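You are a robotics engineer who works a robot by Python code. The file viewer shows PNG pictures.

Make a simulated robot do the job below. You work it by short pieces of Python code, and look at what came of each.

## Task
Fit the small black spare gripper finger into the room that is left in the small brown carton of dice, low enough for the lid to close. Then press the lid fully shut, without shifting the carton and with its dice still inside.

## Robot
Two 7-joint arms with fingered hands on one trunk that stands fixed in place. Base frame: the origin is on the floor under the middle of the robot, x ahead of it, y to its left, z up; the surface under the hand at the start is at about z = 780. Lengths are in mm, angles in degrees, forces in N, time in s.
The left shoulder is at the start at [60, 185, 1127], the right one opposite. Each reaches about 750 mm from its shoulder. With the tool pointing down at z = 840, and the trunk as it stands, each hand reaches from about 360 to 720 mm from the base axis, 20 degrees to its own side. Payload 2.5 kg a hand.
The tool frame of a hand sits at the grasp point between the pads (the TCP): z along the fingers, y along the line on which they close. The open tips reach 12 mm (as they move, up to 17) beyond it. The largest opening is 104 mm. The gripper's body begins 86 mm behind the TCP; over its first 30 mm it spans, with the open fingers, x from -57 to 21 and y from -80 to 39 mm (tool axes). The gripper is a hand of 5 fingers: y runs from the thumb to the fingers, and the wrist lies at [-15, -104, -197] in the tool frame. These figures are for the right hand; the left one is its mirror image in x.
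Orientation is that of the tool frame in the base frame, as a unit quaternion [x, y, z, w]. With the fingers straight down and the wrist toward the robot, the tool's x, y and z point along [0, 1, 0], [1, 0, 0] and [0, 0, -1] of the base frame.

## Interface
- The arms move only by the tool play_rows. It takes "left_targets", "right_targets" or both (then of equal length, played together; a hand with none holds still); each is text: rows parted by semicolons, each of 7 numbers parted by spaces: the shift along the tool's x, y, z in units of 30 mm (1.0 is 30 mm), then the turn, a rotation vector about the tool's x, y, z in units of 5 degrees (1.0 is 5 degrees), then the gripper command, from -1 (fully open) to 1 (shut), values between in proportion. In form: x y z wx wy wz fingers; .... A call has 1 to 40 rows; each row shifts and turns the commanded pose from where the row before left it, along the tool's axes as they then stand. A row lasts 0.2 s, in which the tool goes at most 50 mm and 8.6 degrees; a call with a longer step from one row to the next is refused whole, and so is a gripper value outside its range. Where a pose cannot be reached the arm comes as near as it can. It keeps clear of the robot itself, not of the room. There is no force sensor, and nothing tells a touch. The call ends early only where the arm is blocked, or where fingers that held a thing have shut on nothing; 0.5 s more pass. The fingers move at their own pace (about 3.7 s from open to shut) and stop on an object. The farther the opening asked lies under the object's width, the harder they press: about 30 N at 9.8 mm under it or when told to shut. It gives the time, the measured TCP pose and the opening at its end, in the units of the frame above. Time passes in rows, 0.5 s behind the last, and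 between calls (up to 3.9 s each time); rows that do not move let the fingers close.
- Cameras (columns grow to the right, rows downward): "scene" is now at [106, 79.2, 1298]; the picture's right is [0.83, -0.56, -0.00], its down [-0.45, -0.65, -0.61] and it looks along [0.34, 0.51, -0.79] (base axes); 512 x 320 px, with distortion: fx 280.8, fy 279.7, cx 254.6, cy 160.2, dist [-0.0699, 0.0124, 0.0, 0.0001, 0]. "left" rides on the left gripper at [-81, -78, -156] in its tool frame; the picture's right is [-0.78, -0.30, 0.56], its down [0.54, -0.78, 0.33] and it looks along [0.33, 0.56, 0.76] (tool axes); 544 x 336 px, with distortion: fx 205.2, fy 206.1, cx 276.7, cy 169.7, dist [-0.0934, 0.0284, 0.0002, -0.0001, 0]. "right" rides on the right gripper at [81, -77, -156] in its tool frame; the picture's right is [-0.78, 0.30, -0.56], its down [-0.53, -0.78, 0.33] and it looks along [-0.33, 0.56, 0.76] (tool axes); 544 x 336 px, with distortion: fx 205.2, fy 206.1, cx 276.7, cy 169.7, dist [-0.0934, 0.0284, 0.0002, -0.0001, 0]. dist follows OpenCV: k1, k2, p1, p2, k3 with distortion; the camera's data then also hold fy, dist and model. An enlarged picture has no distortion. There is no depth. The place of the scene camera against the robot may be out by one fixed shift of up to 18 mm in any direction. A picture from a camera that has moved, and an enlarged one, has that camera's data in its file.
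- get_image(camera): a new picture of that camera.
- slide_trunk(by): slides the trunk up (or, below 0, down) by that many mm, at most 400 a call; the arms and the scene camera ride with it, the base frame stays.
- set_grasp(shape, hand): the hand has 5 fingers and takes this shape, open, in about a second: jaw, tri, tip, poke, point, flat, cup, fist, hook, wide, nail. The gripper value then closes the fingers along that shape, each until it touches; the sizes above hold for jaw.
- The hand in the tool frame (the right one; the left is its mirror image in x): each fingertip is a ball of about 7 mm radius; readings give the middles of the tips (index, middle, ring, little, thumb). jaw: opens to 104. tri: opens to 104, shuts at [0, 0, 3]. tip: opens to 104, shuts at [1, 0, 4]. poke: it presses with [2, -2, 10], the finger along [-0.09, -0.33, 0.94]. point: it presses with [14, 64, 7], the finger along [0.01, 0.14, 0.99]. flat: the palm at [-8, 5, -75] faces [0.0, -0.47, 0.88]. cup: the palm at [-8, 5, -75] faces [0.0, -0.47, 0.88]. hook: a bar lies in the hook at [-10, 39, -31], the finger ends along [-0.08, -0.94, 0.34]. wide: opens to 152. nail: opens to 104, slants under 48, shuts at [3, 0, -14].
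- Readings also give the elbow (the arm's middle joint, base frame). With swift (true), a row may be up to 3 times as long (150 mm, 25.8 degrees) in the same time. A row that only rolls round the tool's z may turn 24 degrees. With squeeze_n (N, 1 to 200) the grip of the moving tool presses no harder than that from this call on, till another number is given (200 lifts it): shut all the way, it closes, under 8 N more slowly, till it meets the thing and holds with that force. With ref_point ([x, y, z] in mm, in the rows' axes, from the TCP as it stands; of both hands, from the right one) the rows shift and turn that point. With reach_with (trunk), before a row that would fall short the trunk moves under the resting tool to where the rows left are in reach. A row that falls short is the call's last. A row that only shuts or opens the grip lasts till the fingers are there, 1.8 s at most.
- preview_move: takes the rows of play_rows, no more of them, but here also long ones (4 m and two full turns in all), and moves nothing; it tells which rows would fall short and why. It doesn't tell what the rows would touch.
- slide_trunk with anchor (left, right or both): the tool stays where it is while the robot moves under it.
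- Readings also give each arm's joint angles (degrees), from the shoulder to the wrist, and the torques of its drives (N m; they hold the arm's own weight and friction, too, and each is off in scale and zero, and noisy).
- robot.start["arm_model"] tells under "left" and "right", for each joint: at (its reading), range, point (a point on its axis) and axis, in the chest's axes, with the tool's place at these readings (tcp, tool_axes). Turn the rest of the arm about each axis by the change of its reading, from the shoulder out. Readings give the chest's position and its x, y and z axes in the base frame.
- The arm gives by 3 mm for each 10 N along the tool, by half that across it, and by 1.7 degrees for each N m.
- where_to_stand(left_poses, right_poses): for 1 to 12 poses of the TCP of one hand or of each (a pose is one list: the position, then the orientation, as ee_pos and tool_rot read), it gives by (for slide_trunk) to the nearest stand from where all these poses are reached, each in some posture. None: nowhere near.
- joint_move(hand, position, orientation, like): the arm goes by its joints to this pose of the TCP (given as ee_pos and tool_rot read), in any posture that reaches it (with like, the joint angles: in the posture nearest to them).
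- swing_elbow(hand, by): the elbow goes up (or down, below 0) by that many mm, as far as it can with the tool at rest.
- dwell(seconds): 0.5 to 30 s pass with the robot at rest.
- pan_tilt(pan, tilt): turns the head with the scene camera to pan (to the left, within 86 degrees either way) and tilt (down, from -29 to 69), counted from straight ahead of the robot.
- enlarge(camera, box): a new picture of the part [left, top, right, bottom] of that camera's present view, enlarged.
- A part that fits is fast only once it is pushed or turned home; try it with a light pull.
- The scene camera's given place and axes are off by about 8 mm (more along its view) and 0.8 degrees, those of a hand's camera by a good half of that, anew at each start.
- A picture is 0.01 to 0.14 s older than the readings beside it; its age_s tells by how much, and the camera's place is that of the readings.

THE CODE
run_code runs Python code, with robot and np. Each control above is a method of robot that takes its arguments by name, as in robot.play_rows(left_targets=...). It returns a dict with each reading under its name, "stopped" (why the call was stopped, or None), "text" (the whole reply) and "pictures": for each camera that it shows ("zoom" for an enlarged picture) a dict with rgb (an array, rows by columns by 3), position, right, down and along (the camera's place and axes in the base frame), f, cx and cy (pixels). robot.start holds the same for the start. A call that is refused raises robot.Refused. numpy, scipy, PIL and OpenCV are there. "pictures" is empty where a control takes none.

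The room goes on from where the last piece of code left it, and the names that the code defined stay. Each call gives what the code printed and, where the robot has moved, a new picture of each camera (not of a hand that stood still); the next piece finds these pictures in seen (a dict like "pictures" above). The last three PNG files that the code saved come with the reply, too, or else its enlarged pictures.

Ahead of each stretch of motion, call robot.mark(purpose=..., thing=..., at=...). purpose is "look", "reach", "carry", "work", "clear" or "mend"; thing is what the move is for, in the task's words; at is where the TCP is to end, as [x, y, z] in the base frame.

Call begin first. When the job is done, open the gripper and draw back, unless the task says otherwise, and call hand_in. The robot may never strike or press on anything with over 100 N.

Request:
begin()

```text
The code runs in /workdir/runs/start0.
clock: 0.0
left_ee_pos: [330.0, 349.0, 1086.0]
left_tool_rot: [0.707, 0.707, -0.001, -0.001]
left_grip_width: 103.5
left_shape: jaw
left_fingertips: [[-5.5, 58.1, 2.4], [10.5, 59.0, 3.8], [27.9, 60.0, -0.2], [43.3, 56.7, -19.2], [0.1, -59.0, 2.8]]
left_joint angles: [-14.1, 82.3, 61.1, 122.6, 91.1, -100.7, 26.2]
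left_joint torques: [3.83, 7.23, 4.5, -1.21, -0.32, 0.62, 0.05]
left_elbow: [66.2, 453.8, 1104.4]
right_ee_pos: [494.6, 59.4, 1096.0]
right_tool_rot: [0.707, 0.707, -0.001, 0.0]
right_grip_width: 103.8
right_shape: jaw
right_fingertips: [[6.4, 57.9, 2.3], [-10.8, 59.1, 3.8], [-28.2, 59.6, 0.5], [-43.5, 57.0, -19.3], [0.2, -59.1, 1.4]]
right_joint angles: [112.1, 6.1, -82.9, 78.8, -105.6, 92.2, -108.6]
right_joint torques: [11.19, 1.65, 4.42, -1.11, -0.79, -0.2, -0.03]
right_elbow: [308.7, -193.4, 1234.0]
trunk travel left (down, up): [-682.0, 168.0]
chest position: [3.7, 3.3, 1127.2]
chest axes: [[1.0, 0.0, -0.0031], [0.0, 1.0, -0.0022], [0.0031, 0.0022, 1.0]]
head pan, tilt: [55.7, 52.1]
at 0 s; pictures: scene, right, left
```

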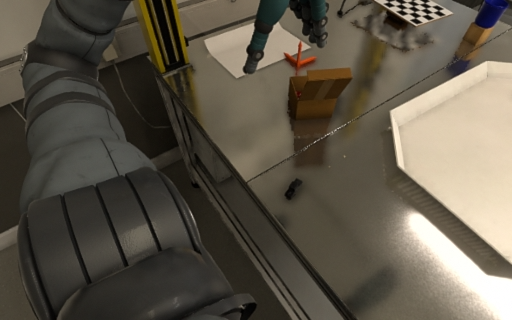

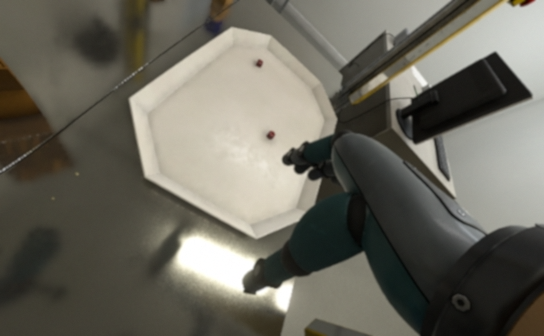

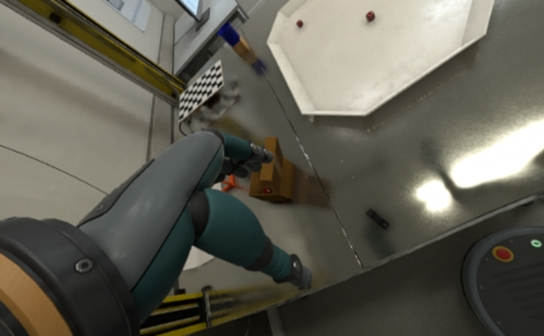

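```python
print(robot.start.keys())
for k,v in robot.start['pictures'].items():
    print(k,{a:(b if a!='rgb' else b.shape) for a,b in v.items()})
print(robot.start['arm_model'])
z1=robot.enlarge(camera='scene',box=[275,55,365,135])
z2=robot.enlarge(camera='scene',box=[265,165,325,210])
z3=robot.enlarge(camera='left',box=[230,125,330,215])
for z in (z1,z2,z3):
    print(z['text']); print({a:(b if a!='rgb' else b.shape) for a,b in z['pictures']['zoom'].items()})
```

```text
dict_keys(['stopped', 'text', 'clock', 'left_ee_pos', 'left_tool_rot', 'left_grip_width', 'left_shape', 'left_fingertips', 'left_joint angles', 'left_joint torques', 'left_elbow', 'right_ee_pos', 'right_tool_rot', 'right_grip_width', 'right_shape', 'right_fingertips', 'right_joint angles', 'right_joint torques', 'right_elbow', 'trunk travel left (down, up)', 'chest position', 'chest axes', 'head pan, tilt', 'pictures', 'arm_model'])
scene {'position': array([ 106. ,   79.2, 1298. ]), 'right': array([ 0.8265, -0.5629, -0.0013]), 'down': array([-0.4463, -0.6539, -0.6109]), 'along': array([ 0.343 ,  0.5055, -0.7917]), 'f': 280.8, 'cx': 254.6, 'cy': 160.2, 'fy': 279.7, 'dist': array([-0.0699,  0.0124,  0.    ,  0.0001,  0.    ]), 'model': 'radial', 'age_s': 0.044, 'rgb': (320, 512, 3)}
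right {'position': array([ 417.9,  140. , 1250.2]), 'right': array([ 0.2966, -0.7762,  0.5563]), 'down': array([-0.7779, -0.5342, -0.3306]), 'along': array([ 0.5538, -0.3348, -0.7624]), 'f': 205.2, 'cx': 276.7, 'cy': 169.7, 'fy': 206.1, 'dist': array([-0.0934,  0.0284,  0.0002, -0.0001,  0.    ]), 'model': 'radial', 'age_s': 0.033, 'rgb': (336, 544, 3)}
left {'position': array([ 253.4,  268.5, 1240.7]), 'right': array([-0.298 , -0.7752, -0.5571]), 'down': array([-0.7762,  0.5365, -0.3313]), 'along': array([ 0.5556,  0.3338, -0.7615]), 'f': 205.2, 'cx': 276.7, 'cy': 169.7, 'fy': 206.1, 'dist': array([-0.0934,  0.0284,  0.0002, -0.0001,  0.    ]), 'model': 'radial', 'age_s': 0.047, 'rgb': (336, 544, 3)}
{'left': {'at': [-14.13, 82.34, 61.09, 122.64, 91.08, -100.67, 26.25], 'range': [[-66.0, 170.0], [-23.0, 147.0], [-147.0, 147.0], [2.0, 144.0], [-164.0, 164.0], [-115.0, 115.0], [-172.0, 172.0]], 'point': [[56.5, 122.3, 0.4], [56.5, 182.5, 0.5], [53.9, 262.8, -9.8], [61.4, 452.5, -19.3], [116.2, 434.7, 41.8], [218.3, 358.8, 159.7], [251.6, 359.0, 115.9]], 'axis': [[0.0, -1.0, -0.0022], [0.9705, 0.0005, -0.2412], [0.0322, -0.9913, 0.1273], [0.734, -0.063, -0.6762], [-0.5886, 0.4377, -0.6797], [-0.3525, -0.8956, -0.2714], [-0.6059, -0.0026, 0.7955]], 'slides': [False, False, False, False, False, False, False], 'tcp': [323.7, 344.5, -37.1], 'tool_axes': [[0.0008, 1.0, 0.0039], [1.0, -0.0008, 0.0051], [0.0051, 0.0039, -1.0]]}, 'right': {'at': [112.1, 6.14, -82.91, 78.77, -105.63, 92.24, -108.58], 'range': [[-66.0, 170.0], [-23.0, 147.0], [-147.0, 147.0], [2.0, 144.0], [-164.0, 164.0], [-115.0, 115.0], [-172.0, 172.0]], 'point': [[56.5, -127.3, -0.1], [56.5, -187.5, -0.3], [131.0, -196.2, 30.2], [305.9, -196.8, 104.6], [342.5, -125.5, 129.9], [382.3, 38.6, 169.2], [415.6, 38.7,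 125.4]], 'axis': [[0.0, -1.0, -0.0022], [0.3791, 0.002, -0.9254], [0.9201, -0.1078, 0.3767], [-0.3884, -0.1247, 0.913], [0.2296, 0.9464, 0.227], [-0.7547, 0.3204, -0.5725], [0.6051, 0.0028, -0.7961]], 'slides': [False, False, False, False, False, False, False], 'tcp': [487.6, 54.2, -27.5], 'tool_axes': [[-0.0002, 1.0, 0.0034], [1.0, 0.0001, 0.0041], [0.0041, 0.0034, -1.0]]}}
3.88 times; it has an f, cx and cy of its own
{'position': array([ 106. ,   79.2, 1298. ]), 'right': array([ 0.8265, -0.5629, -0.0013]), 'down': array([-0.4463, -0.6539, -0.6109]), 'along': array([ 0.343 ,  0.5055, -0.7917]), 'f': 1089.5, 'cx': -2.3, 'cy': 418.1, 'age_s': 0.044, 'rgb': (320, 512, 3)}
7.03 times; it has an f, cx and cy of its own
{'position': array([ 106. ,   79.2, 1298. ]), 'right': array([ 0.8265, -0.5629, -0.0013]), 'down': array([-0.4463, -0.6539, -0.6109]), 'along': array([ 0.343 ,  0.5055, -0.7917]), 'f': 1975.4, 'cx': -30.2, 'cy': -34.0, 'age_s': 0.044, 'rgb': (320, 512, 3)}
3.68 times; it has an f, cx and cy of its own
{'position': array([ 253.4,  268.5, 1240.7]), 'right': array([-0.298 , -0.7752, -0.5571]), 'down': array([-0.7762,  0.5365, -0.3313]), 'along': array([ 0.5556,  0.3338, -0.7615]), 'f': 754.4, 'cx': 259.5, 'cy': 165.2, 'age_s': 0.047, 'rgb': (333, 544, 3)}
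at 0 s; pictures: 002_zoom.png, 003_zoom.png, 004_zoom.png
```

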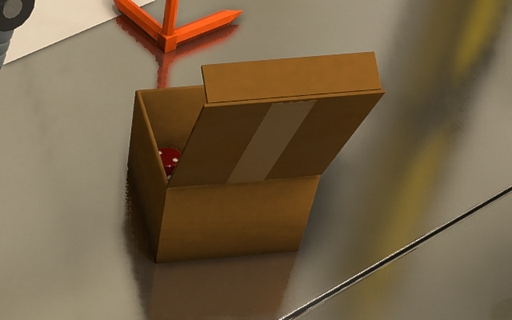

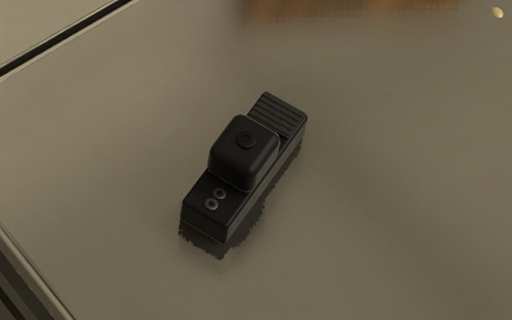

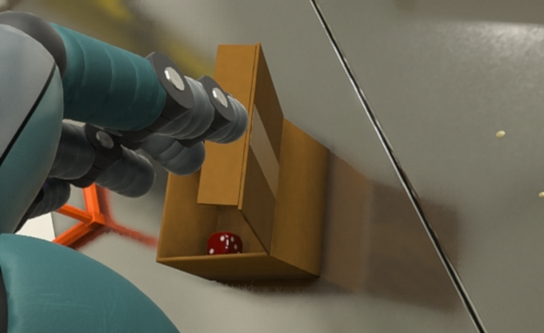

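```python
import cv2
from PIL import Image
from scipy.spatial.transform import Rotation as Rot
def ray(p,u,v):
    fy=p.get('fy',p['f'])
    if 'dist' in p and p['dist'] is not None:
        K=np.array([[p['f'],0,p['cx']],[0,fy,p['cy']],[0,0,1]])
        x,y=cv2.undistortPoints(np.array([[[u,v]]],float),K,np.array(p['dist'],float))[0,0]
    else:
        x,y=(u-p['cx'])/p['f'],(v-p['cy'])/fy
    d=p['right']*x+p['down']*y+p['along']
    return np.array(p['position'],float),d/np.linalg.norm(d)
def proj(p,X):
    X=np.atleast_2d(np.array(X,float))-p['position']
    c=np.stack([X@p['right'],X@p['down'],X@p['along']],1)
    x=c[:,0]/c[:,2];y=c[:,1]/c[:,2]
    if 'dist' in p and p['dist'] is not None:
        k1,k2,p1,p2,k3=p['dist'];r2=x*x+y*y;s=1+k1*r2+k2*r2*r2
        x,y=x*s+2*p1*x*y+p2*(r2+2*x*x),y*s+p1*(r2+2*y*y)+2*p2*x*y
    return np.stack([p['cx']+p['f']*x,p['cy']+p.get('fy',p['f'])*y],1)
def onz(p,u,v,z):
    o,d=ray(p,u,v);return o+d*(z-o[2])/d[2]
def tri(*obs):
    A=np.zeros((3,3));b=np.zeros(3);rs=[]
    for p,u,v in obs:
        o,d=ray(p,u,v);M=np.eye(3)-np.outer(d,d);A+=M;b+=M@o;rs.append((o,M))
    X=np.linalg.solve(A,b)
    return X.round(1),[round(float(np.linalg.norm(M@(X-o))),1) for o,M in rs]
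def zoom(cam,box,name=None,s=2):
    p=robot.enlarge(camera=cam,box=[int(b) for b in box])['pictures']['zoom']
    if name:
        Image.fromarray(p['rgb']).resize((p['rgb'].shape[1]*s,p['rgb'].shape[0]*s),Image.LANCZOS).save(name)
    return p
S1=zoom('scene',[282,62,362,126],'s1.png')
L1=zoom('left',[240,132,310,208],'l1.png')
L2=zoom('left',[352,200,404,236],'l2.png')
S2=z2['pictures']['zoom']
```

```text
at 0 s; pictures: s1.png, l1.png, l2.png
```

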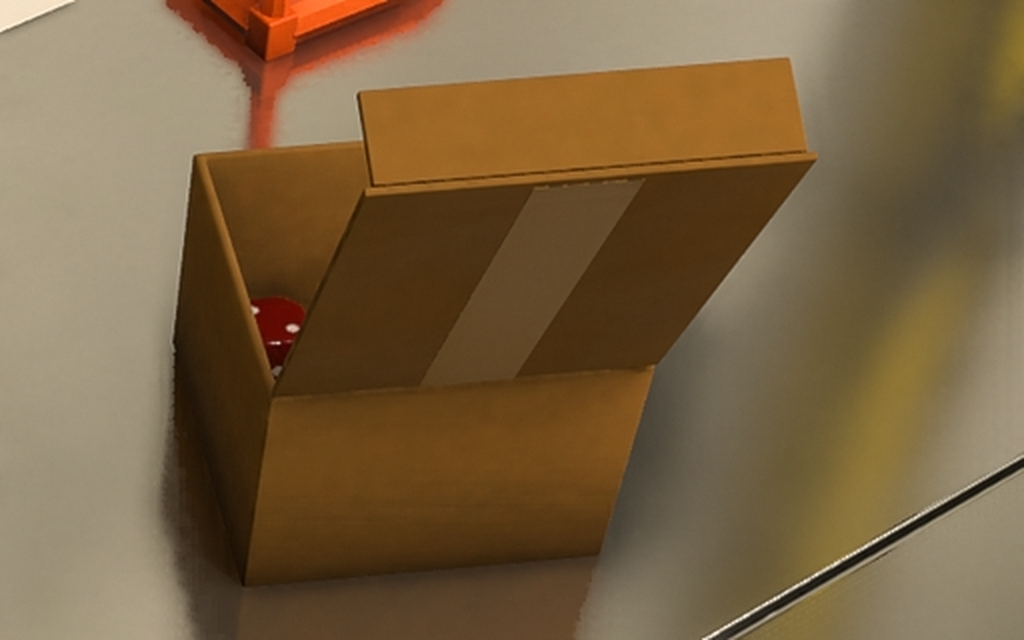

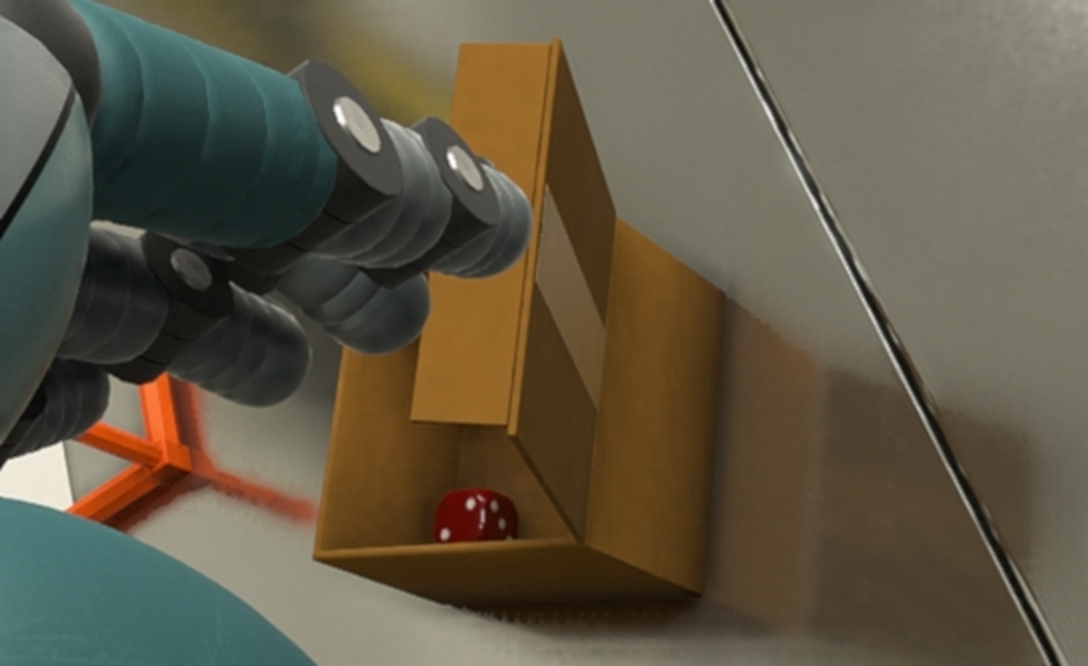

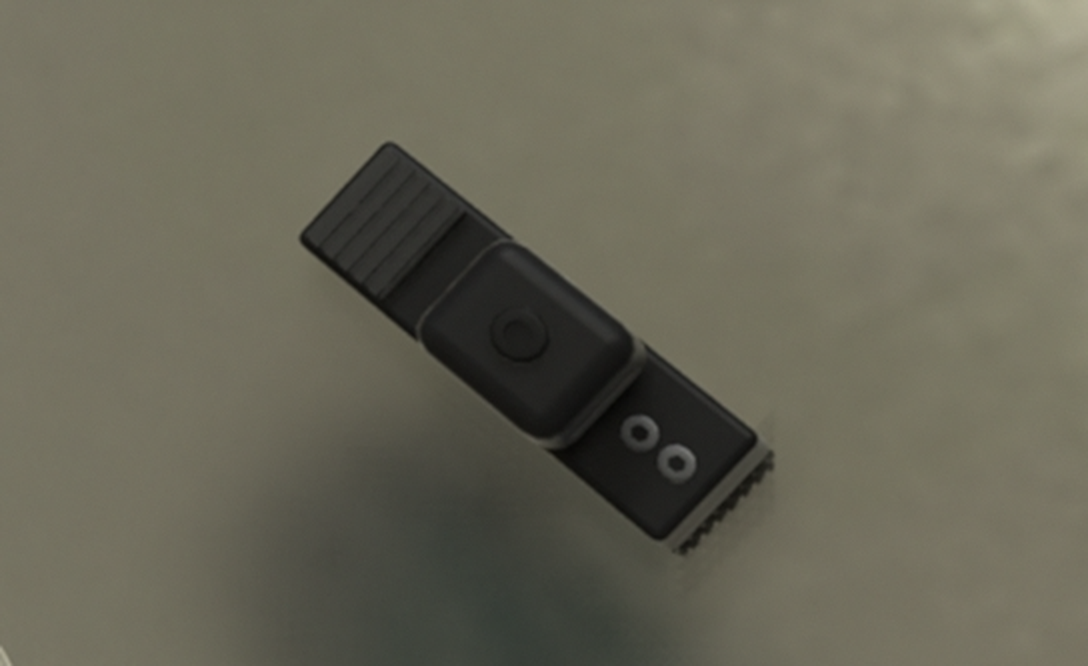

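```python
def h(u): return (u+0.5)/2-0.5
pts={'A':((195,156),(315,557)),'B':((273,398),(585,545)),'B0':((244,586),(702,595)),'C':((657,366),(617,218)),'C0':((600,553),(725,292)),
'LL':((365,190),(513,433)),'LR':((817,155),(558,40)),'FL':((358,93),(411,421)),'FR':((789,58),(461,43))}
P={}
for k,(a,b) in pts.items():
    P[k],e=tri((S1,h(a[0]),h(a[1])),(L1,h(b[0]),h(b[1])));print(k,P[k],e)
n=np.linalg.norm
print(n(P['A']-P['B']),n(P['B']-P['C']),n(P['B']-P['B0']),n(P['LL']-P['B']),n(P['LL']-P['FL']))
fp={'knob':((246,141),(519,334)),'s1':((220,193),(640,432)),'s2':((211,204),(677,463)),'tipA':((266,92),(301,238)),'tipB':((308,115),(390,142)),'endA':((182,202),(660,541)),'endB':((226,229),(757,438))}
for k,(a,b) in fp.items():
    P[k],e=tri((S2,a[0],a[1]),(L2,h(b[0]),h(b[1])));print(k,P[k],e)
print(onz(S2,225,243,780),onz(S2,181,219,780))
R1=zoom('right',[0,40,100,200],'r1.png')
```

```text
A [509.6 523.  872.1] [4.5, 4.5]
B [470.7 445.  865.3] [5.4, 5.4]
B0 [472.1 446.  801.7] [5.2, 5.2]
C [558.3 404.2 860. ] [6.2, 6.2]
C0 [556.8 403.1 799.9] [5.6, 5.6]
LL [453.9 411.1 951.7] [5.1, 5.1]
LR [544.9 370.2 945.5] [5.8, 5.8]
FL [465.7 429.1 960. ] [5.2, 5.2]
FR [554.  389.8 954.7] [5.4, 5.4]
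87.42682654654693 96.7806282269339 63.62326618462769 94.32078243950278 23.067943124604746
knob [340.5 293.1 815. ] [5.8, 5.8]
s1 [328.8 288.7 803.3] [5.8, 5.8]
s2 [324.5 287.3 803.1] [5.7, 5.7]
tipA [362.  308.3 803.6] [5.9, 5.9]
tipB [366.9 294.6 803.8] [5.8, 5.8]
endA [318.5 293.1 802.1] [5.7, 5.7]
endB [323.8 279.3 800.9] [5.8, 5.8]
[334.55672758 280.54077125 780.        ] [328.7821423  294.45920413 780.        ]
at 0 s; pictures: r1.png
```

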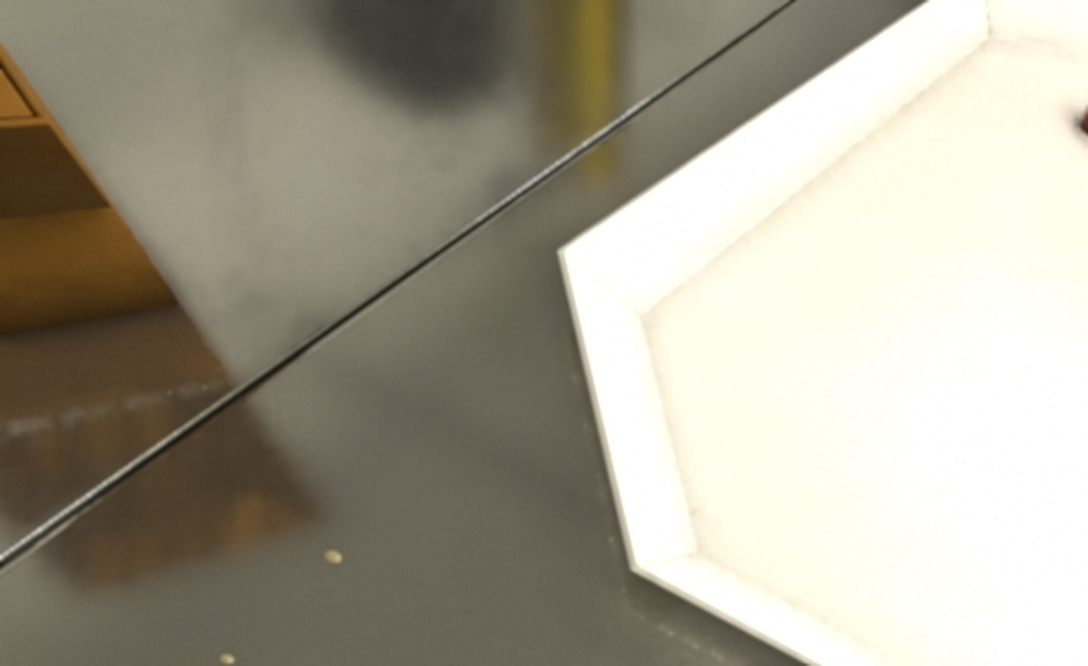

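```python
S3=zoom('scene',[320,95,440,175],'s3.png')
L3=zoom('left',[290,95,400,175],'l3.png')
S4=zoom('scene',[232,10,342,80],'s4.png')
```

```text
at 0 s; pictures: s3.png, l3.png, s4.png
```

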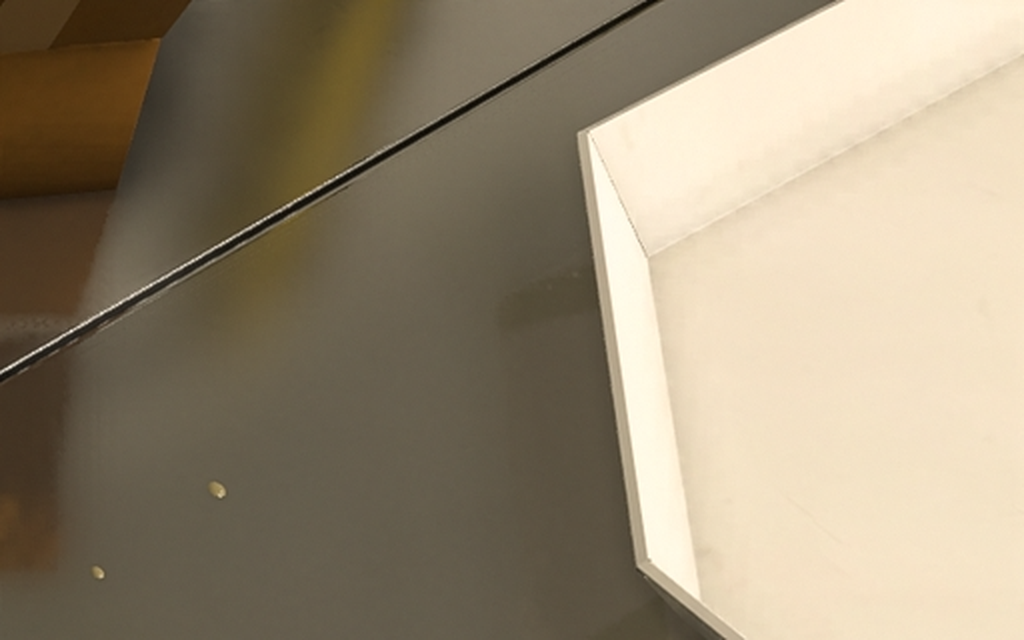

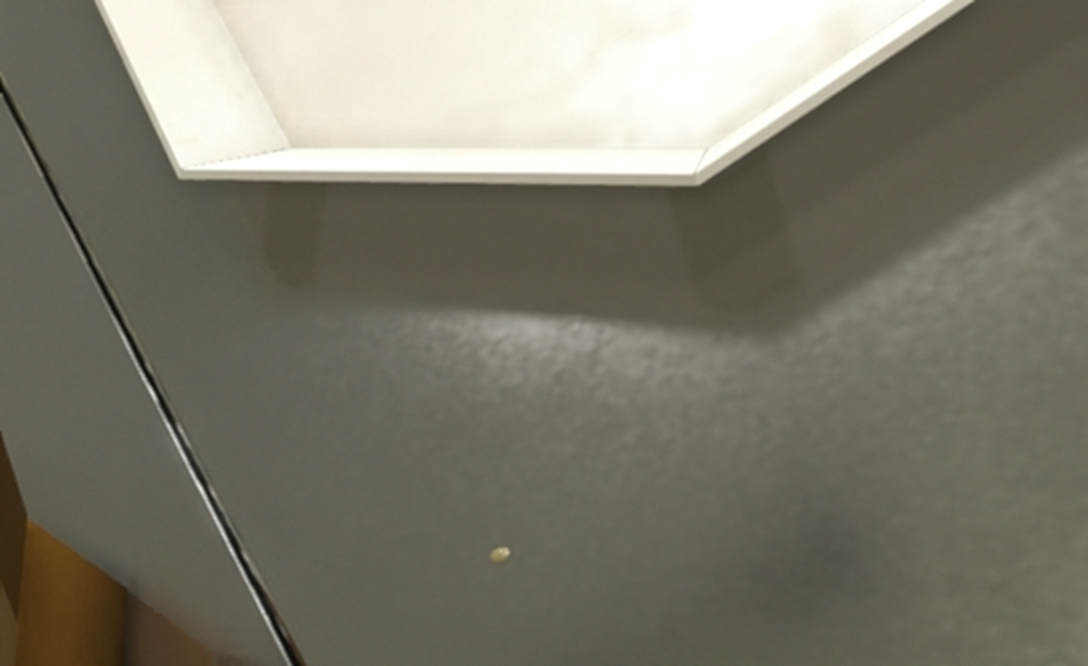

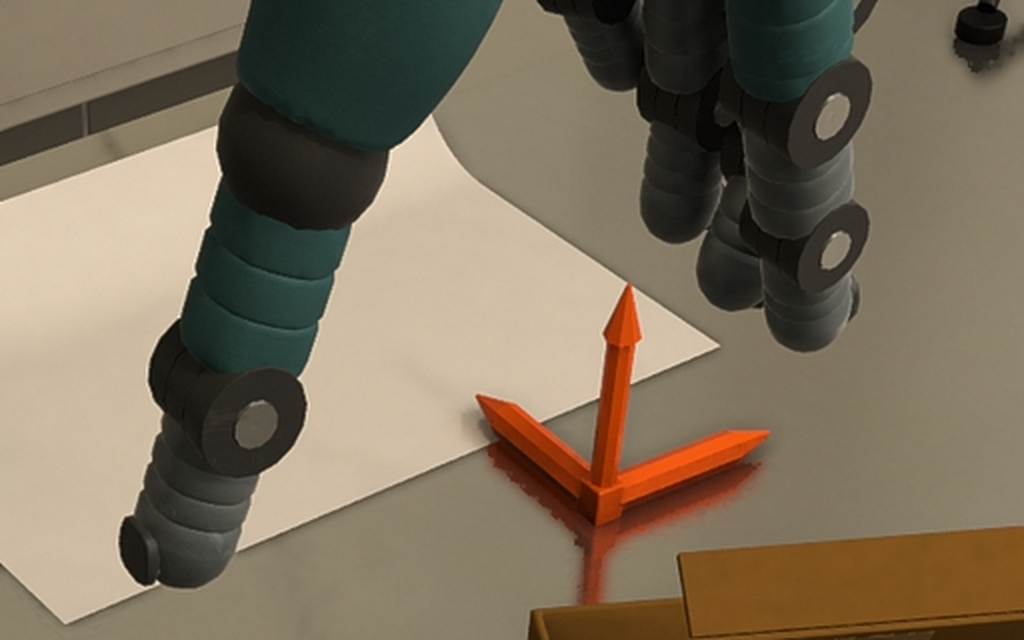

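```python
def T_of(r,hand='left'):
    return np.array(r[hand+'_ee_pos'],float),Rot.from_quat(r[hand+'_tool_rot']).as_matrix()
def tips_w(r,hand='left'):
    p,R=T_of(r,hand);return np.array(r[hand+'_fingertips'])@R.T+p
def draw(p,name,pts=[],balls=[],lines=[],s=2):
    im=np.array(Image.fromarray(p['rgb']).resize((p['rgb'].shape[1]*s,p['rgb'].shape[0]*s),Image.LANCZOS))
    q=lambda X:tuple(int(round(((c+0.5)*s-0.5)*16)) for c in proj(p,X)[0])
    for X in pts: cv2.circle(im,q(X),3*16,(0,255,0),1,cv2.LINE_AA,4)
    for X in balls:
        d=(np.array(X)-p['position'])@p['along']
        cv2.circle(im,q(X),int(7*p['f']/d*s*16),(255,255,0),1,cv2.LINE_AA,4);cv2.circle(im,q(X),32,(255,0,0),-1,cv2.LINE_AA,4)
    for a,b in lines: cv2.line(im,q(a),q(b),(0,255,255),1,cv2.LINE_AA,4)
    Image.fromarray(im).save(name)
r0=robot.start
L4=zoom('left',[225,135,285,185]);draw(L4,'l4.png',balls=tips_w(r0))
L5=zoom('left',[265,245,325,295]);draw(L5,'l5.png',balls=tips_w(r0))
draw(S4,'s4.png',balls=tips_w(r0))
```

```text
at 0 s; pictures: l4.png, l5.png, s4.png
```

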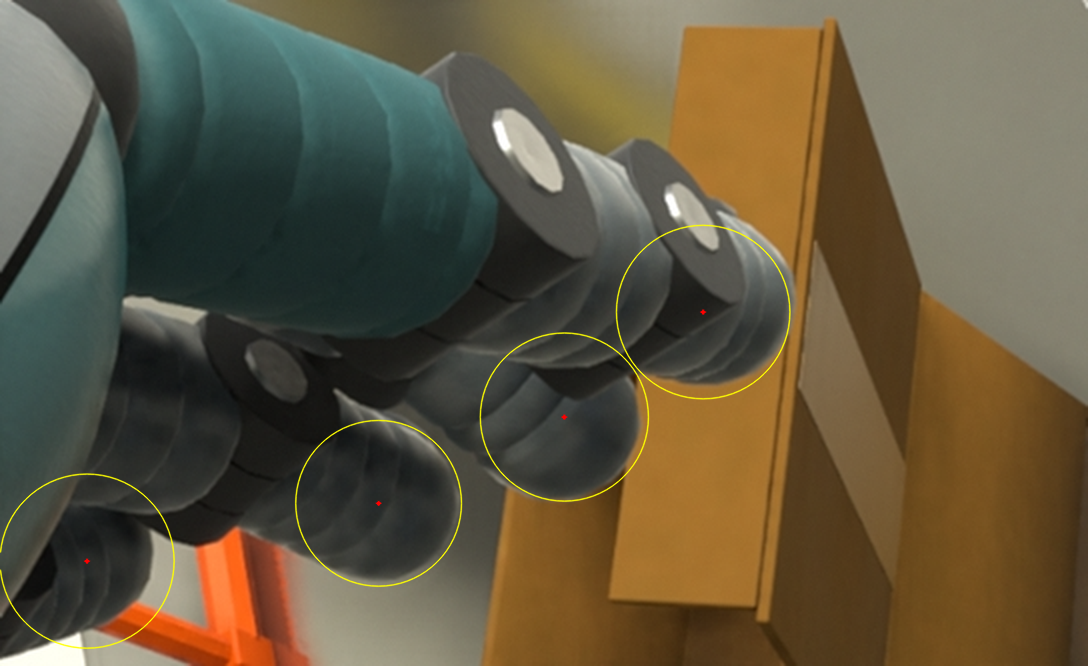

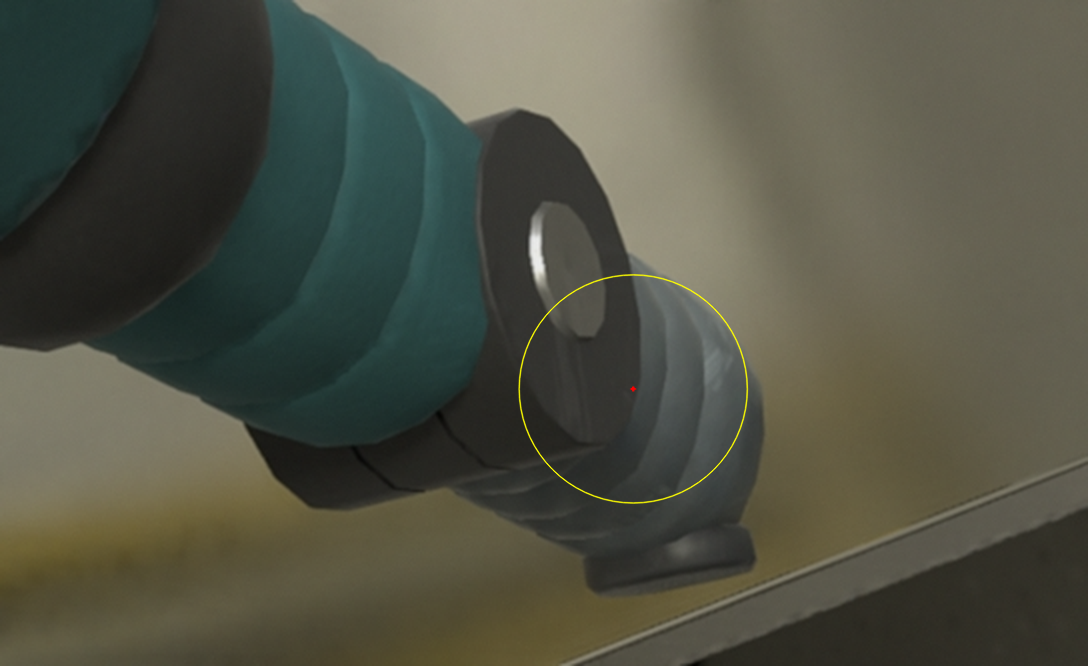

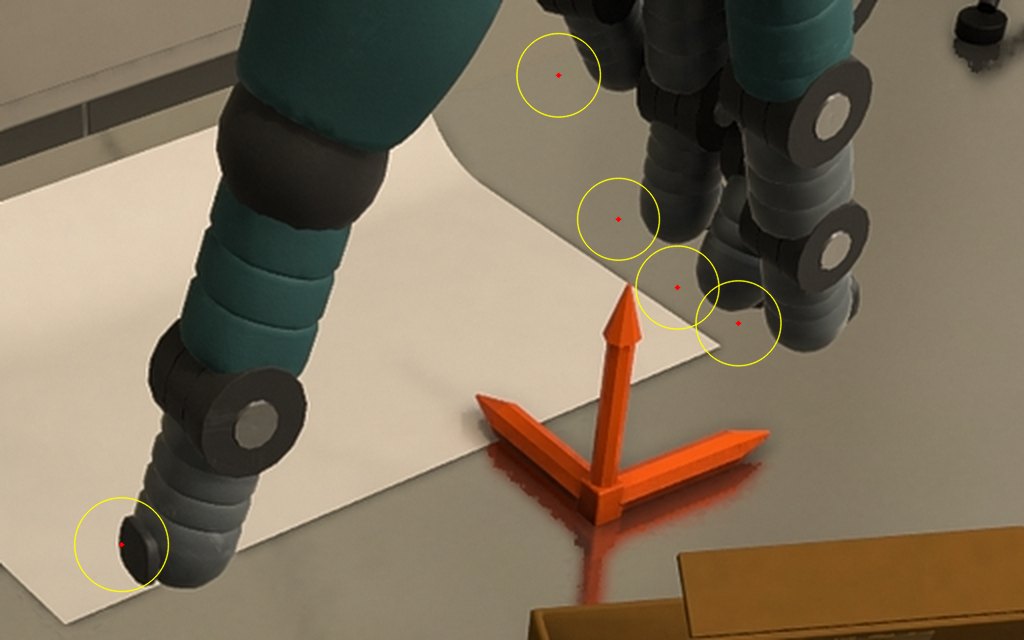

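```python
from scipy.optimize import least_squares
Z3=z3['pictures']['zoom']
OBS=[] # (cam, pic, name, u, v, sigma_px, poseid)
def add(cam,p,name,u,v,sig=1.0,pose=0,half=True):
    OBS.append((cam,p,name,h(u) if half else u,h(v) if half else v,sig,pose))
for k,(a,b) in pts.items(): add('scene',S1,k,*a);add('left',L1,k,*b)
for k,(a,b) in fp.items(): add('scene',S2,k,*a,half=False,sig=1 if k in('knob','s1','s2') else 2);add('left',L2,k,*b,sig=1 if k in('knob','s1','s2') else 2)
add('scene',S3,'cr1',217,490);add('scene',S3,'cr2',97,572);add('left',L3,'cr1',500,554);add('right',R1,'cr1',333,556);add('right',R1,'cr2',227,658)
add('scene',S3,'t1',649,257,1.5);add('left',L3,'t1',289,148,1.5);add('right',R1,'t1',643,316,1.5)
add('scene',S3,'t2',586,132,2);add('left',L3,'t2',181,169,2);add('right',R1,'t2',562,251,2)
add('scene',S3,'t3',647,562,2);add('left',L3,'t3',696,174,2);add('right',R1,'t3',636,567,2)
add('right',R1,'C0',180,303);add('right',R1,'C',110,206);add('right',R1,'LR',50,120,1.5)
KNOWN={}
tw=tips_w(r0)
for i,nm in enumerate(['ix','mi','ri','li','th']): KNOWN[nm+'0']=(tw[i],0.6)
add('scene',S4,'ix0',805,310,1.5);add('scene',S4,'mi0',737,270,1.5);add('scene',S4,'ri0',678,204,1.5);add('scene',S4,'th0',187,538,1.5);add('scene',S4,'li0',617,57,2)
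add('left',L4,'ix0',710,298,3);add('left',L4,'mi0',558,416,2);add('left',L4,'ri0',380,501,2);add('left',L5,'th0',645,412,5)
def corr(p,c,extra=None):
    q=dict(p);M=np.stack([p['right'],p['down'],p['along']],1)
    c=np.array(c,float)
    if extra is not None: c=c+extra
    q['position']=p['position']+M@c[:3];M2=M@Rot.from_rotvec(np.radians(c[3:6])).as_matrix()
    q['right'],q['down'],q['along']=M2.T;return q
def BA(extra_res=None,verbose=True):
    names=sorted({o[2] for o in OBS});cams=['scene','left','right']
    poses=sorted({(o[0],o[6]) for o in OBS})
    X0=[]
    for nm in names:
        ob=[(o[1],o[3],o[4]) for o in OBS if o[2]==nm]
        X0.append(KNOWN[nm][0] if nm in KNOWN else (tri(*ob)[0] if len(ob)>1 else onz(*ob[0],800)))
    npz=len(poses)
    x0=np.r_[np.zeros(18+6*npz),np.ravel(X0)]
    sg={'scene':[9,9,12,.6,.6,.6],'left':[2.5,2.5,4,.35,.35,.35],'right':[2.5,2.5,4,.35,.35,.35]}
    def un(x): return {c:x[6*i:6*i+6] for i,c in enumerate(cams)},{k:x[18+6*i:24+6*i] for i,k in enumerate(poses)},dict(zip(names,x[18+6*npz:].reshape(-1,3)))
    def res(x):
        C,E,X=un(x);r=[];cache={}
        for cam,p,nm,u,v,s,po in OBS:
            if id(p) not in cache: cache[id(p)]=corr(p,C[cam],E[(cam,po)])
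            r+=list((proj(cache[id(p)],X[nm])[0]-[u,v])/s)
        for c in cams: r+=list(C[c]/sg[c])
        for k in poses: r+=list(E[k]/[.4,.4,.4,.1,.1,.1])
        for nm,(Y,s) in KNOWN.items():
            if nm in X: r+=list((X[nm]-Y)/s)
        if extra_res: r+=extra_res(X)
        return np.array(r)
    s=least_squares(res,x0);C,E,X=un(s.x)
    cov=np.linalg.pinv(s.jac.T@s.jac);_,_,SD=un(np.sqrt(np.diag(cov)))
    if verbose:
        print('cost',2*s.cost,len(s.fun)-len(s.x))
        for c in cams: print(c,C[c].round(2))
        for nm in names: print(nm,X[nm].round(1),SD[nm].round(1))
        for i,o in enumerate(OBS):
            if n(s.fun[2*i:2*i+2])>2.5: print('bad',o[0],o[2],o[6],s.fun[2*i:2*i+2].round(1))
    return C,E,X
def ex(X):
    zt=(X['B0'][2]+X['C0'][2])/2
    return [(X['B0'][2]-X['C0'][2])/.3,(X['cr1'][2]-1-zt)/.7,(X['cr2'][2]-1-zt)/.7,(zt-780)/5,(X['A'][2]-X['B'][2])/.7,(X['C'][2]-X['B'][2])/.5,*((X['B']-X['B0'])[:2]/.5),*((X['C']-X['C0'])[:2]/.5),(X['LL'][2]-X['LR'][2])/.5]
CC,EE,XX=BA(ex)
```

```text
cost 20.22022404830705 64
scene [-10.28  -5.56   1.93  -0.78  -0.07   0.41]
left [ 0.04  0.04  2.16 -0.04 -0.09 -0.01]
right [-0.23 -0.23  1.07  0.1   0.03 -0.02]
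A [523.6 544.8 845.7] [2.8 3.1 3.3]
B [478.  458.3 845.7] [2.3 2.3 3.2]
B0 [478.1 458.4 780.8] [2.3 2.3 3.7]
C [563.9 412.9 845.7] [2.8 2.1 3.2]
C0 [564.1 412.9 780.9] [2.9 2.1 3.7]
FL [468.9 438.3 949.1] [2.3 2.  2.5]
FR [551.6 393.8 950. ] [3.  1.9 2.7]
LL [456.6 419.9 940.8] [1.8 1.6 2.1]
LR [542.7 374.2 940.8] [2.3 1.5 2.1]
cr1 [498.1 301.6 781.7] [2.4 1.5 3.7]
cr2 [447.  299.8 781.7] [2.1 1.6 3.7]
endA [316.9 298.8 789.6] [1.5 1.5 3.7]
endB [322.2 284.6 788.7] [1.5 1.4 3.7]
ix0 [ 388.4  343.1 1083.3] [0.5 0.4 0.5]
knob [339.3 298.7 803.2] [1.4 1.4 3.2]
li0 [ 386.7  392.3 1105. ] [0.5 0.5 0.5]
mi0 [ 389.   359.9 1082.2] [0.5 0.4 0.5]
ri0 [ 390.   376.8 1085.8] [0.5 0.4 0.5]
s1 [327.3 294.3 790.9] [1.4 1.4 3.3]
s2 [323.  292.9 790.8] [1.4 1.4 3.4]
t1 [681.3 288.4 783.4] [4.9 2.1 5.1]
t2 [665.2 320.  823.8] [5.  2.3 5. ]
t3 [543.2 200.8 823.5] [3.1 1.6 4.1]
th0 [ 270.9  349.1 1083.6] [0.5 0.5 0.5]
tipA [361.5 314.4 790.4] [1.6 1.5 3.8]
tipB [366.3 300.2 791.2] [1.7 1.5 3.7]
at 0 s; pictures: none, as the robot has not moved
```

```python
robot.mark(purpose='reach',thing='small black spare gripper finger',at=[339,299,800])
r1=robot.set_grasp(shape='tip',hand='left');print(r1['text'])
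L6=zoom('left',[225,125,315,208],'l6.png')
S5=zoom('scene',[232,0,352,80]);draw(S5,'s5.png')
```

```text
clock: 0.9
left_ee_pos: [330.0, 348.5, 1086.4]
left_tool_rot: [0.707, 0.707, -0.002, -0.001]
left_grip_width: 103.2
left_shape: tip
left_fingertips: [[0.2, 57.4, 2.2], [10.0, -3.0, -41.8], [25.4, -8.4, -50.7], [36.6, -8.6, -56.0], [0.1, -59.0, 2.8]]
left_joint angles: [-14.1, 82.5, 61.1, 122.6, 91.2, -100.6, 26.4]
left_joint torques: [3.9, 7.16, 4.38, -1.23, -0.32, 0.61, 0.04]
left_elbow: [65.0, 456.0, 1106.7]
right_ee_pos: [494.3, 59.1, 1096.0]
right_tool_rot: [0.707, 0.707, -0.002, 0.0]
right_grip_width: 103.8
right_shape: jaw
right_fingertips: [[6.4, 57.9, 2.3], [-10.8, 59.1, 3.8], [-28.2, 59.6, 0.5], [-43.5, 57.0, -19.3], [0.2, -59.1, 1.4]]
right_joint angles: [112.1, 6.2, -82.9, 78.8, -105.6, 92.3, -108.6]
right_joint torques: [11.62, 1.44, 4.61, -1.07, -0.73, -0.13, 0.0]
right_elbow: [308.7, -193.4, 1234.0]
trunk travel left (down, up): [-682.0, 168.0]
chest position: [3.6, 3.2, 1127.2]
chest axes: [[1.0, 0.0, -0.0031], [0.0, 1.0, -0.0022], [0.0031, 0.0022, 1.0]]
head pan, tilt: [55.7, 52.1]
at 1 s; pictures: scene, l6.png, s5.png
```

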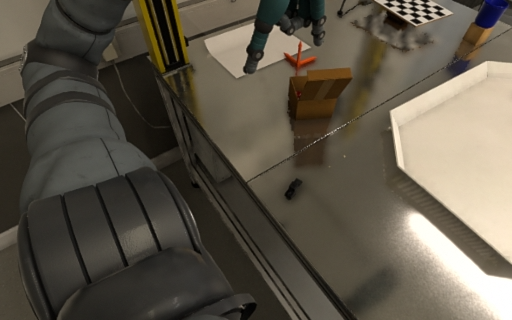

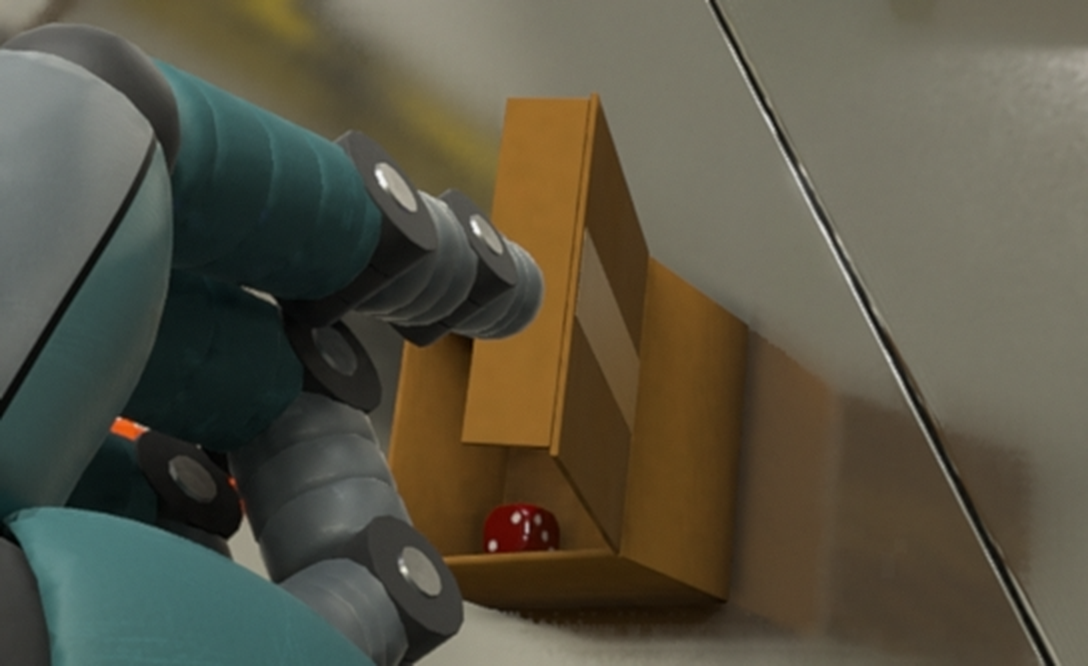

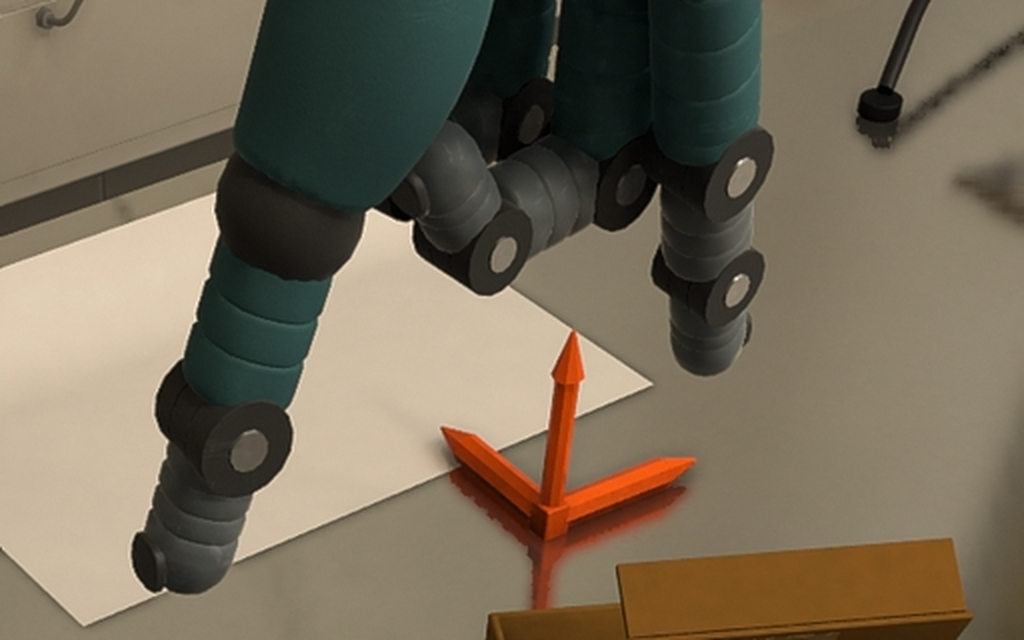

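```python
from scipy.spatial.transform import Slerp
def Rdown(th,tilt_y=0,tilt_x=0):
    t=np.radians(th);y=np.array([np.cos(t),np.sin(t),0]);z=np.array([0,0,-1.]);x=np.cross(y,z)
    return np.stack([x,y,z],1)@Rot.from_euler('x',tilt_x,degrees=True).as_matrix()@Rot.from_euler('y',tilt_y,degrees=True).as_matrix()
def gv(w): return float(np.clip(1-2*w/104,-1,1))
def rows_from(p,R,poses):
    out=[]
    for q,Q,g in poses:
        d=R.T@(np.array(q)-p)/30;w=np.degrees(Rot.from_matrix(R.T@Q).as_rotvec())/5
        out.append(' '.join('%.4f'%a for a in [*d,*w,g]));p,R=np.array(q,float),Q
    return '; '.join(out)
def seg(p,R,q,Q,g,step=35,ang=7,N=None,ease=True,via=None):
    p=np.array(p,float);q=np.array(q,float)
    a=np.degrees(Rot.from_matrix(R.T@Q).magnitude())
    L=n(q-p) if via is None else n(np.array(via)-p)+n(q-np.array(via))
    if N is None: N=max(1,int(np.ceil(max(L/step,a/ang)*(1.25 if ease else 1))))
    sl=Slerp([0,1],Rot.from_matrix([R,Q]));out=[]
    for i in range(1,N+1):
        s=i/N
        if ease: s=0.5*s+0.5*(3*s*s-2*s**3)
        x=p+(q-p)*s if via is None else (1-s)**2*p+2*s*(1-s)*np.array(via)+s*s*q
        out.append((x,sl(min(s,1)).as_matrix(),g))
    return out
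def show(r):
    print('stopped',r['stopped'],'t',r['clock'])
    for k in ['left_ee_pos','left_tool_rot','left_grip_width','left_fingertips','left_joint angles','left_joint torques','left_elbow','chest position']: print(k,r[k])
p,R=T_of(r1)
look=seg(p,R,[485,465,1040],Rdown(-25),gv(36))
print(robot.preview_move(left_targets=rows_from(p,R,look))['text'])
for th,ty in [(-70.5,0),(-70.5,15),(-70.5,25),(19.5,0),(19.5,20)]:
    ps=look+seg(look[-1][0],look[-1][1],[339,299,850],Rdown(th,ty),gv(36))
    ps+=[(np.array([339,299,800.]),Rdown(th,ty),gv(36))]
    print(th,ty,Rdown(th,ty)[:,2].round(2),robot.preview_move(left_targets=rows_from(p,R,ps))['text'])
```

```text
every row is in reach
left fingertips at the last pose, as now bent (base frame): [[537.0, 440.0, 1038.0], [485.0, 474.0, 1083.0], [488.0, 491.0, 1091.0], [491.0, 501.0, 1097.0], [431.0, 490.0, 1039.0]]
-70.5 0 [ 0.  0. -1.] every row is in reach
left fingertips at the last pose, as now bent (base frame): [[359.0, 245.0, 798.0], [347.0, 305.0, 843.0], [360.0, 315.0, 851.0], [370.0, 320.0, 857.0], [320.0, 355.0, 799.0]]
-70.5 15 [ 0.24  0.09 -0.97] every row is in reach
left fingertips at the last pose, as now bent (base frame): [[360.0, 245.0, 798.0], [336.0, 301.0, 843.0], [347.0, 310.0, 855.0], [355.0, 314.0, 864.0], [320.0, 355.0, 799.0]]
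-70.5 25 [ 0.4   0.14 -0.91] every row is in reach
left fingertips at the last pose, as now bent (base frame): [[360.0, 245.0, 798.0], [329.0, 299.0, 842.0], [338.0, 307.0, 856.0], [345.0, 311.0, 866.0], [321.0, 355.0, 799.0]]
19.5 0 [ 0.  0. -1.] every row is in reach
left fingertips at the last pose, as now bent (base frame): [[394.0, 319.0, 798.0], [333.0, 307.0, 843.0], [323.0, 320.0, 851.0], [319.0, 330.0, 857.0], [284.0, 280.0, 798.0]]
19.5 20 [-0.11  0.32 -0.94] every row is in reach
left fingertips at the last pose, as now bent (base frame): [[394.0, 319.0, 798.0], [339.0, 292.0, 843.0], [330.0, 302.0, 856.0], [326.0, 310.0, 865.0], [284.0, 280.0, 798.0]]
at 1 s; pictures: scene
```

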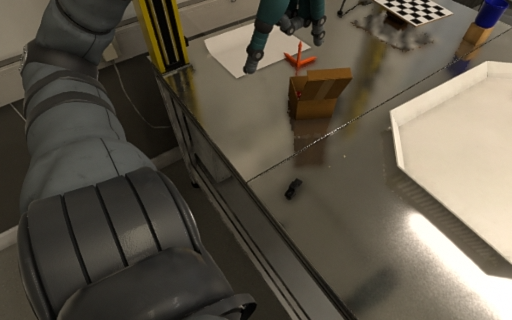

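```python
sc=corr(r0['pictures']['scene'],CC['scene'])
print('post',onz(sc,163,76,781),onz(sc,191,66,781),'orange',onz(sc,298,69,781),onz(sc,284,56,785),onz(sc,316,59,785))
print('edge',onz(sc,246,182,781),onz(sc,350,315,781))
l1=corr(L1,CC['left'])
print('die',onz(l1,h(433),h(530),800),onz(l1,h(518),h(520),790))
```

```text
post [271.92798249 837.01355947 781.        ] [365.16181966 832.98769196 781.        ] orange [629.15549402 626.95053061 781.        ] [633.72677756 702.89570903 785.        ] [707.69250021 631.79678452 785.        ]
edge [269.25389399 373.68275164 781.        ] [265.61484128  55.49905785 781.        ]
die [538.17887948 529.52344464 800.        ] [529.92758814 504.29713604 790.        ]
at 1 s; pictures: none, as the robot has not moved
```

```python
robot.mark(purpose='look',thing='room left in the small brown carton of dice',at=[475,455,1040])
look=seg(p,R,[475,455,1040],Rdown(-25),gv(36))
r2=robot.play_rows(left_targets=rows_from(p,R,look));show(r2)
lc=corr(r2['pictures']['left'],CC['left']) if 'left' in r2['pictures'] else corr(robot.get_image(camera='left')['pictures']['left'],CC['left'])
Dp=XX['A']+XX['C']-XX['B']
def box_for(pic,Xs,m=6):
    q=proj(pic,Xs);H,W=pic['rgb'].shape[:2]
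    return [max(0,q[:,0].min()-m),max(0,q[:,1].min()-m),min(W,q[:,0].max()+m),min(H,q[:,1].max()+m)]
b=box_for(lc,[XX[k] for k in ['A','B','C','B0','C0','LL','LR']]+[Dp]);print(b)
L7=zoom('left',b,'l7.png')
b=box_for(lc,[XX[k] for k in ['A','B','C','B0','C0']]+[Dp],2);print(b)
L8=zoom('left',b,'l8.png')
print(proj(lc,XX['knob']))
```

```text
stopped None t 2.9
left_ee_pos [475.8, 456.2, 1040.3]
left_tool_rot [0.845, 0.535, 0.003, 0.0]
left_grip_width 36.7
left_fingertips [[-0.2, 25.1, 3.5], [8.9, -3.9, -47.4], [24.7, -7.4, -55.1], [36.2, -8.1, -61.9], [-0.1, -25.8, 2.4]]
left_joint angles [-41.7, 110.8, 44.7, 60.9, 126.7, -69.3, -41.9]
left_joint torques [7.1, 7.21, 5.74, -1.56, 0.56, 0.41, 0.0]
left_elbow [142.4, 430.3, 1198.4]
chest position [4.1, 2.8, 1126.3]
[np.float64(273.8678899786382), np.float64(141.9191631865105), np.float64(358.4174347679962), np.float64(256.6108597821632)]
[np.float64(277.8678899786382), np.float64(178.8254280834751), np.float64(354.4174347679962), np.float64(252.61085978216317)]
[[495.37785257 204.57956736]]
at 3 s; pictures: scene, left, l7.png, l8.png
```

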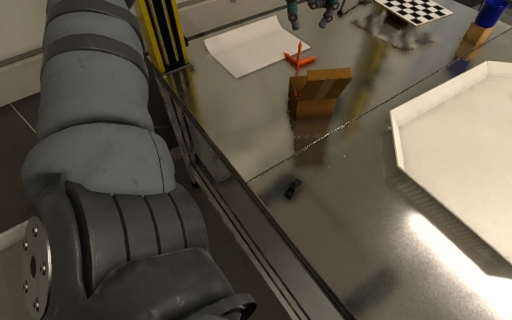

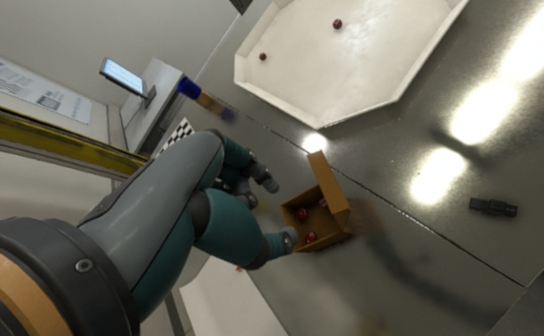

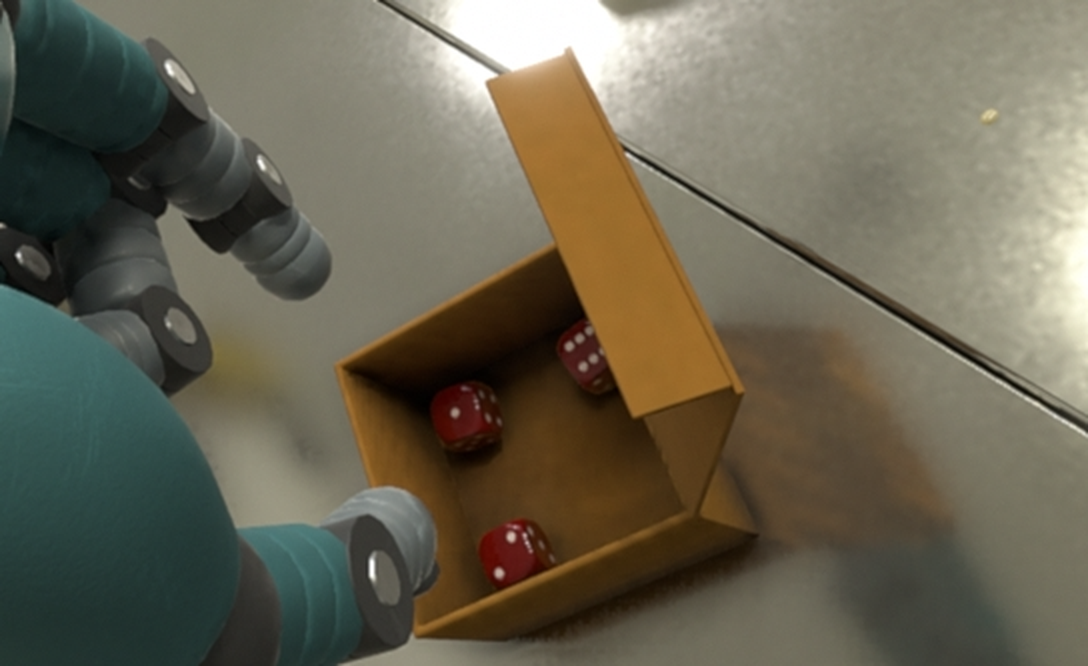

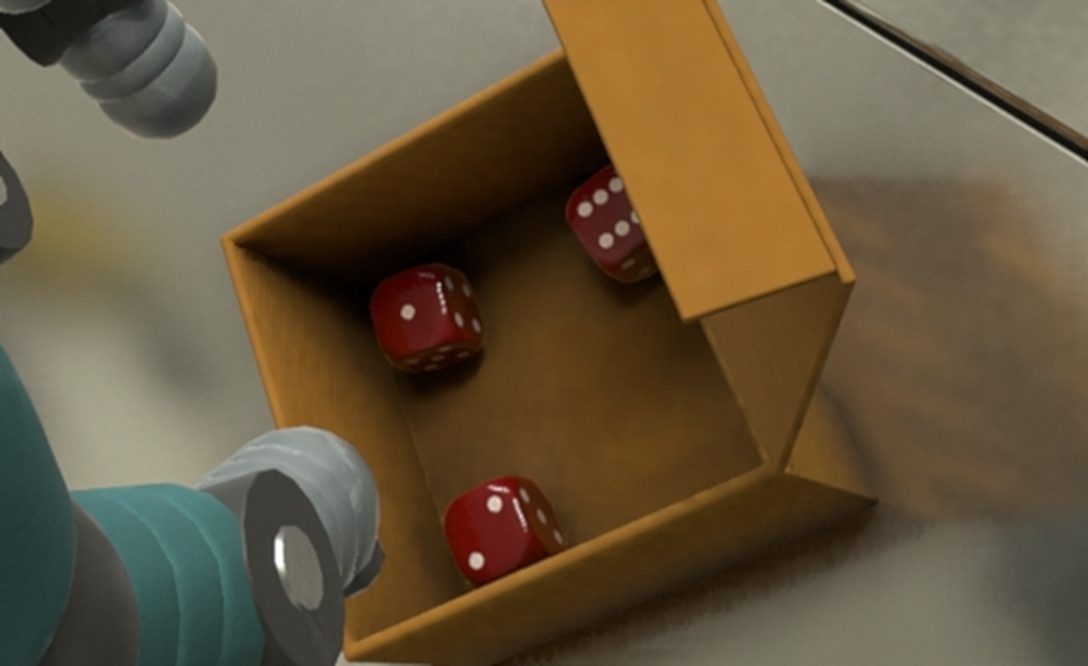

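```python
L9=zoom('left',[460,188,528,226],'l9.png')
L10=zoom('left',[290,85,420,175],'l10.png')
S6=zoom('scene',[270,0,360,50],'s6.png')
```

```text
at 3 s; pictures: l9.png, l10.png, s6.png
```

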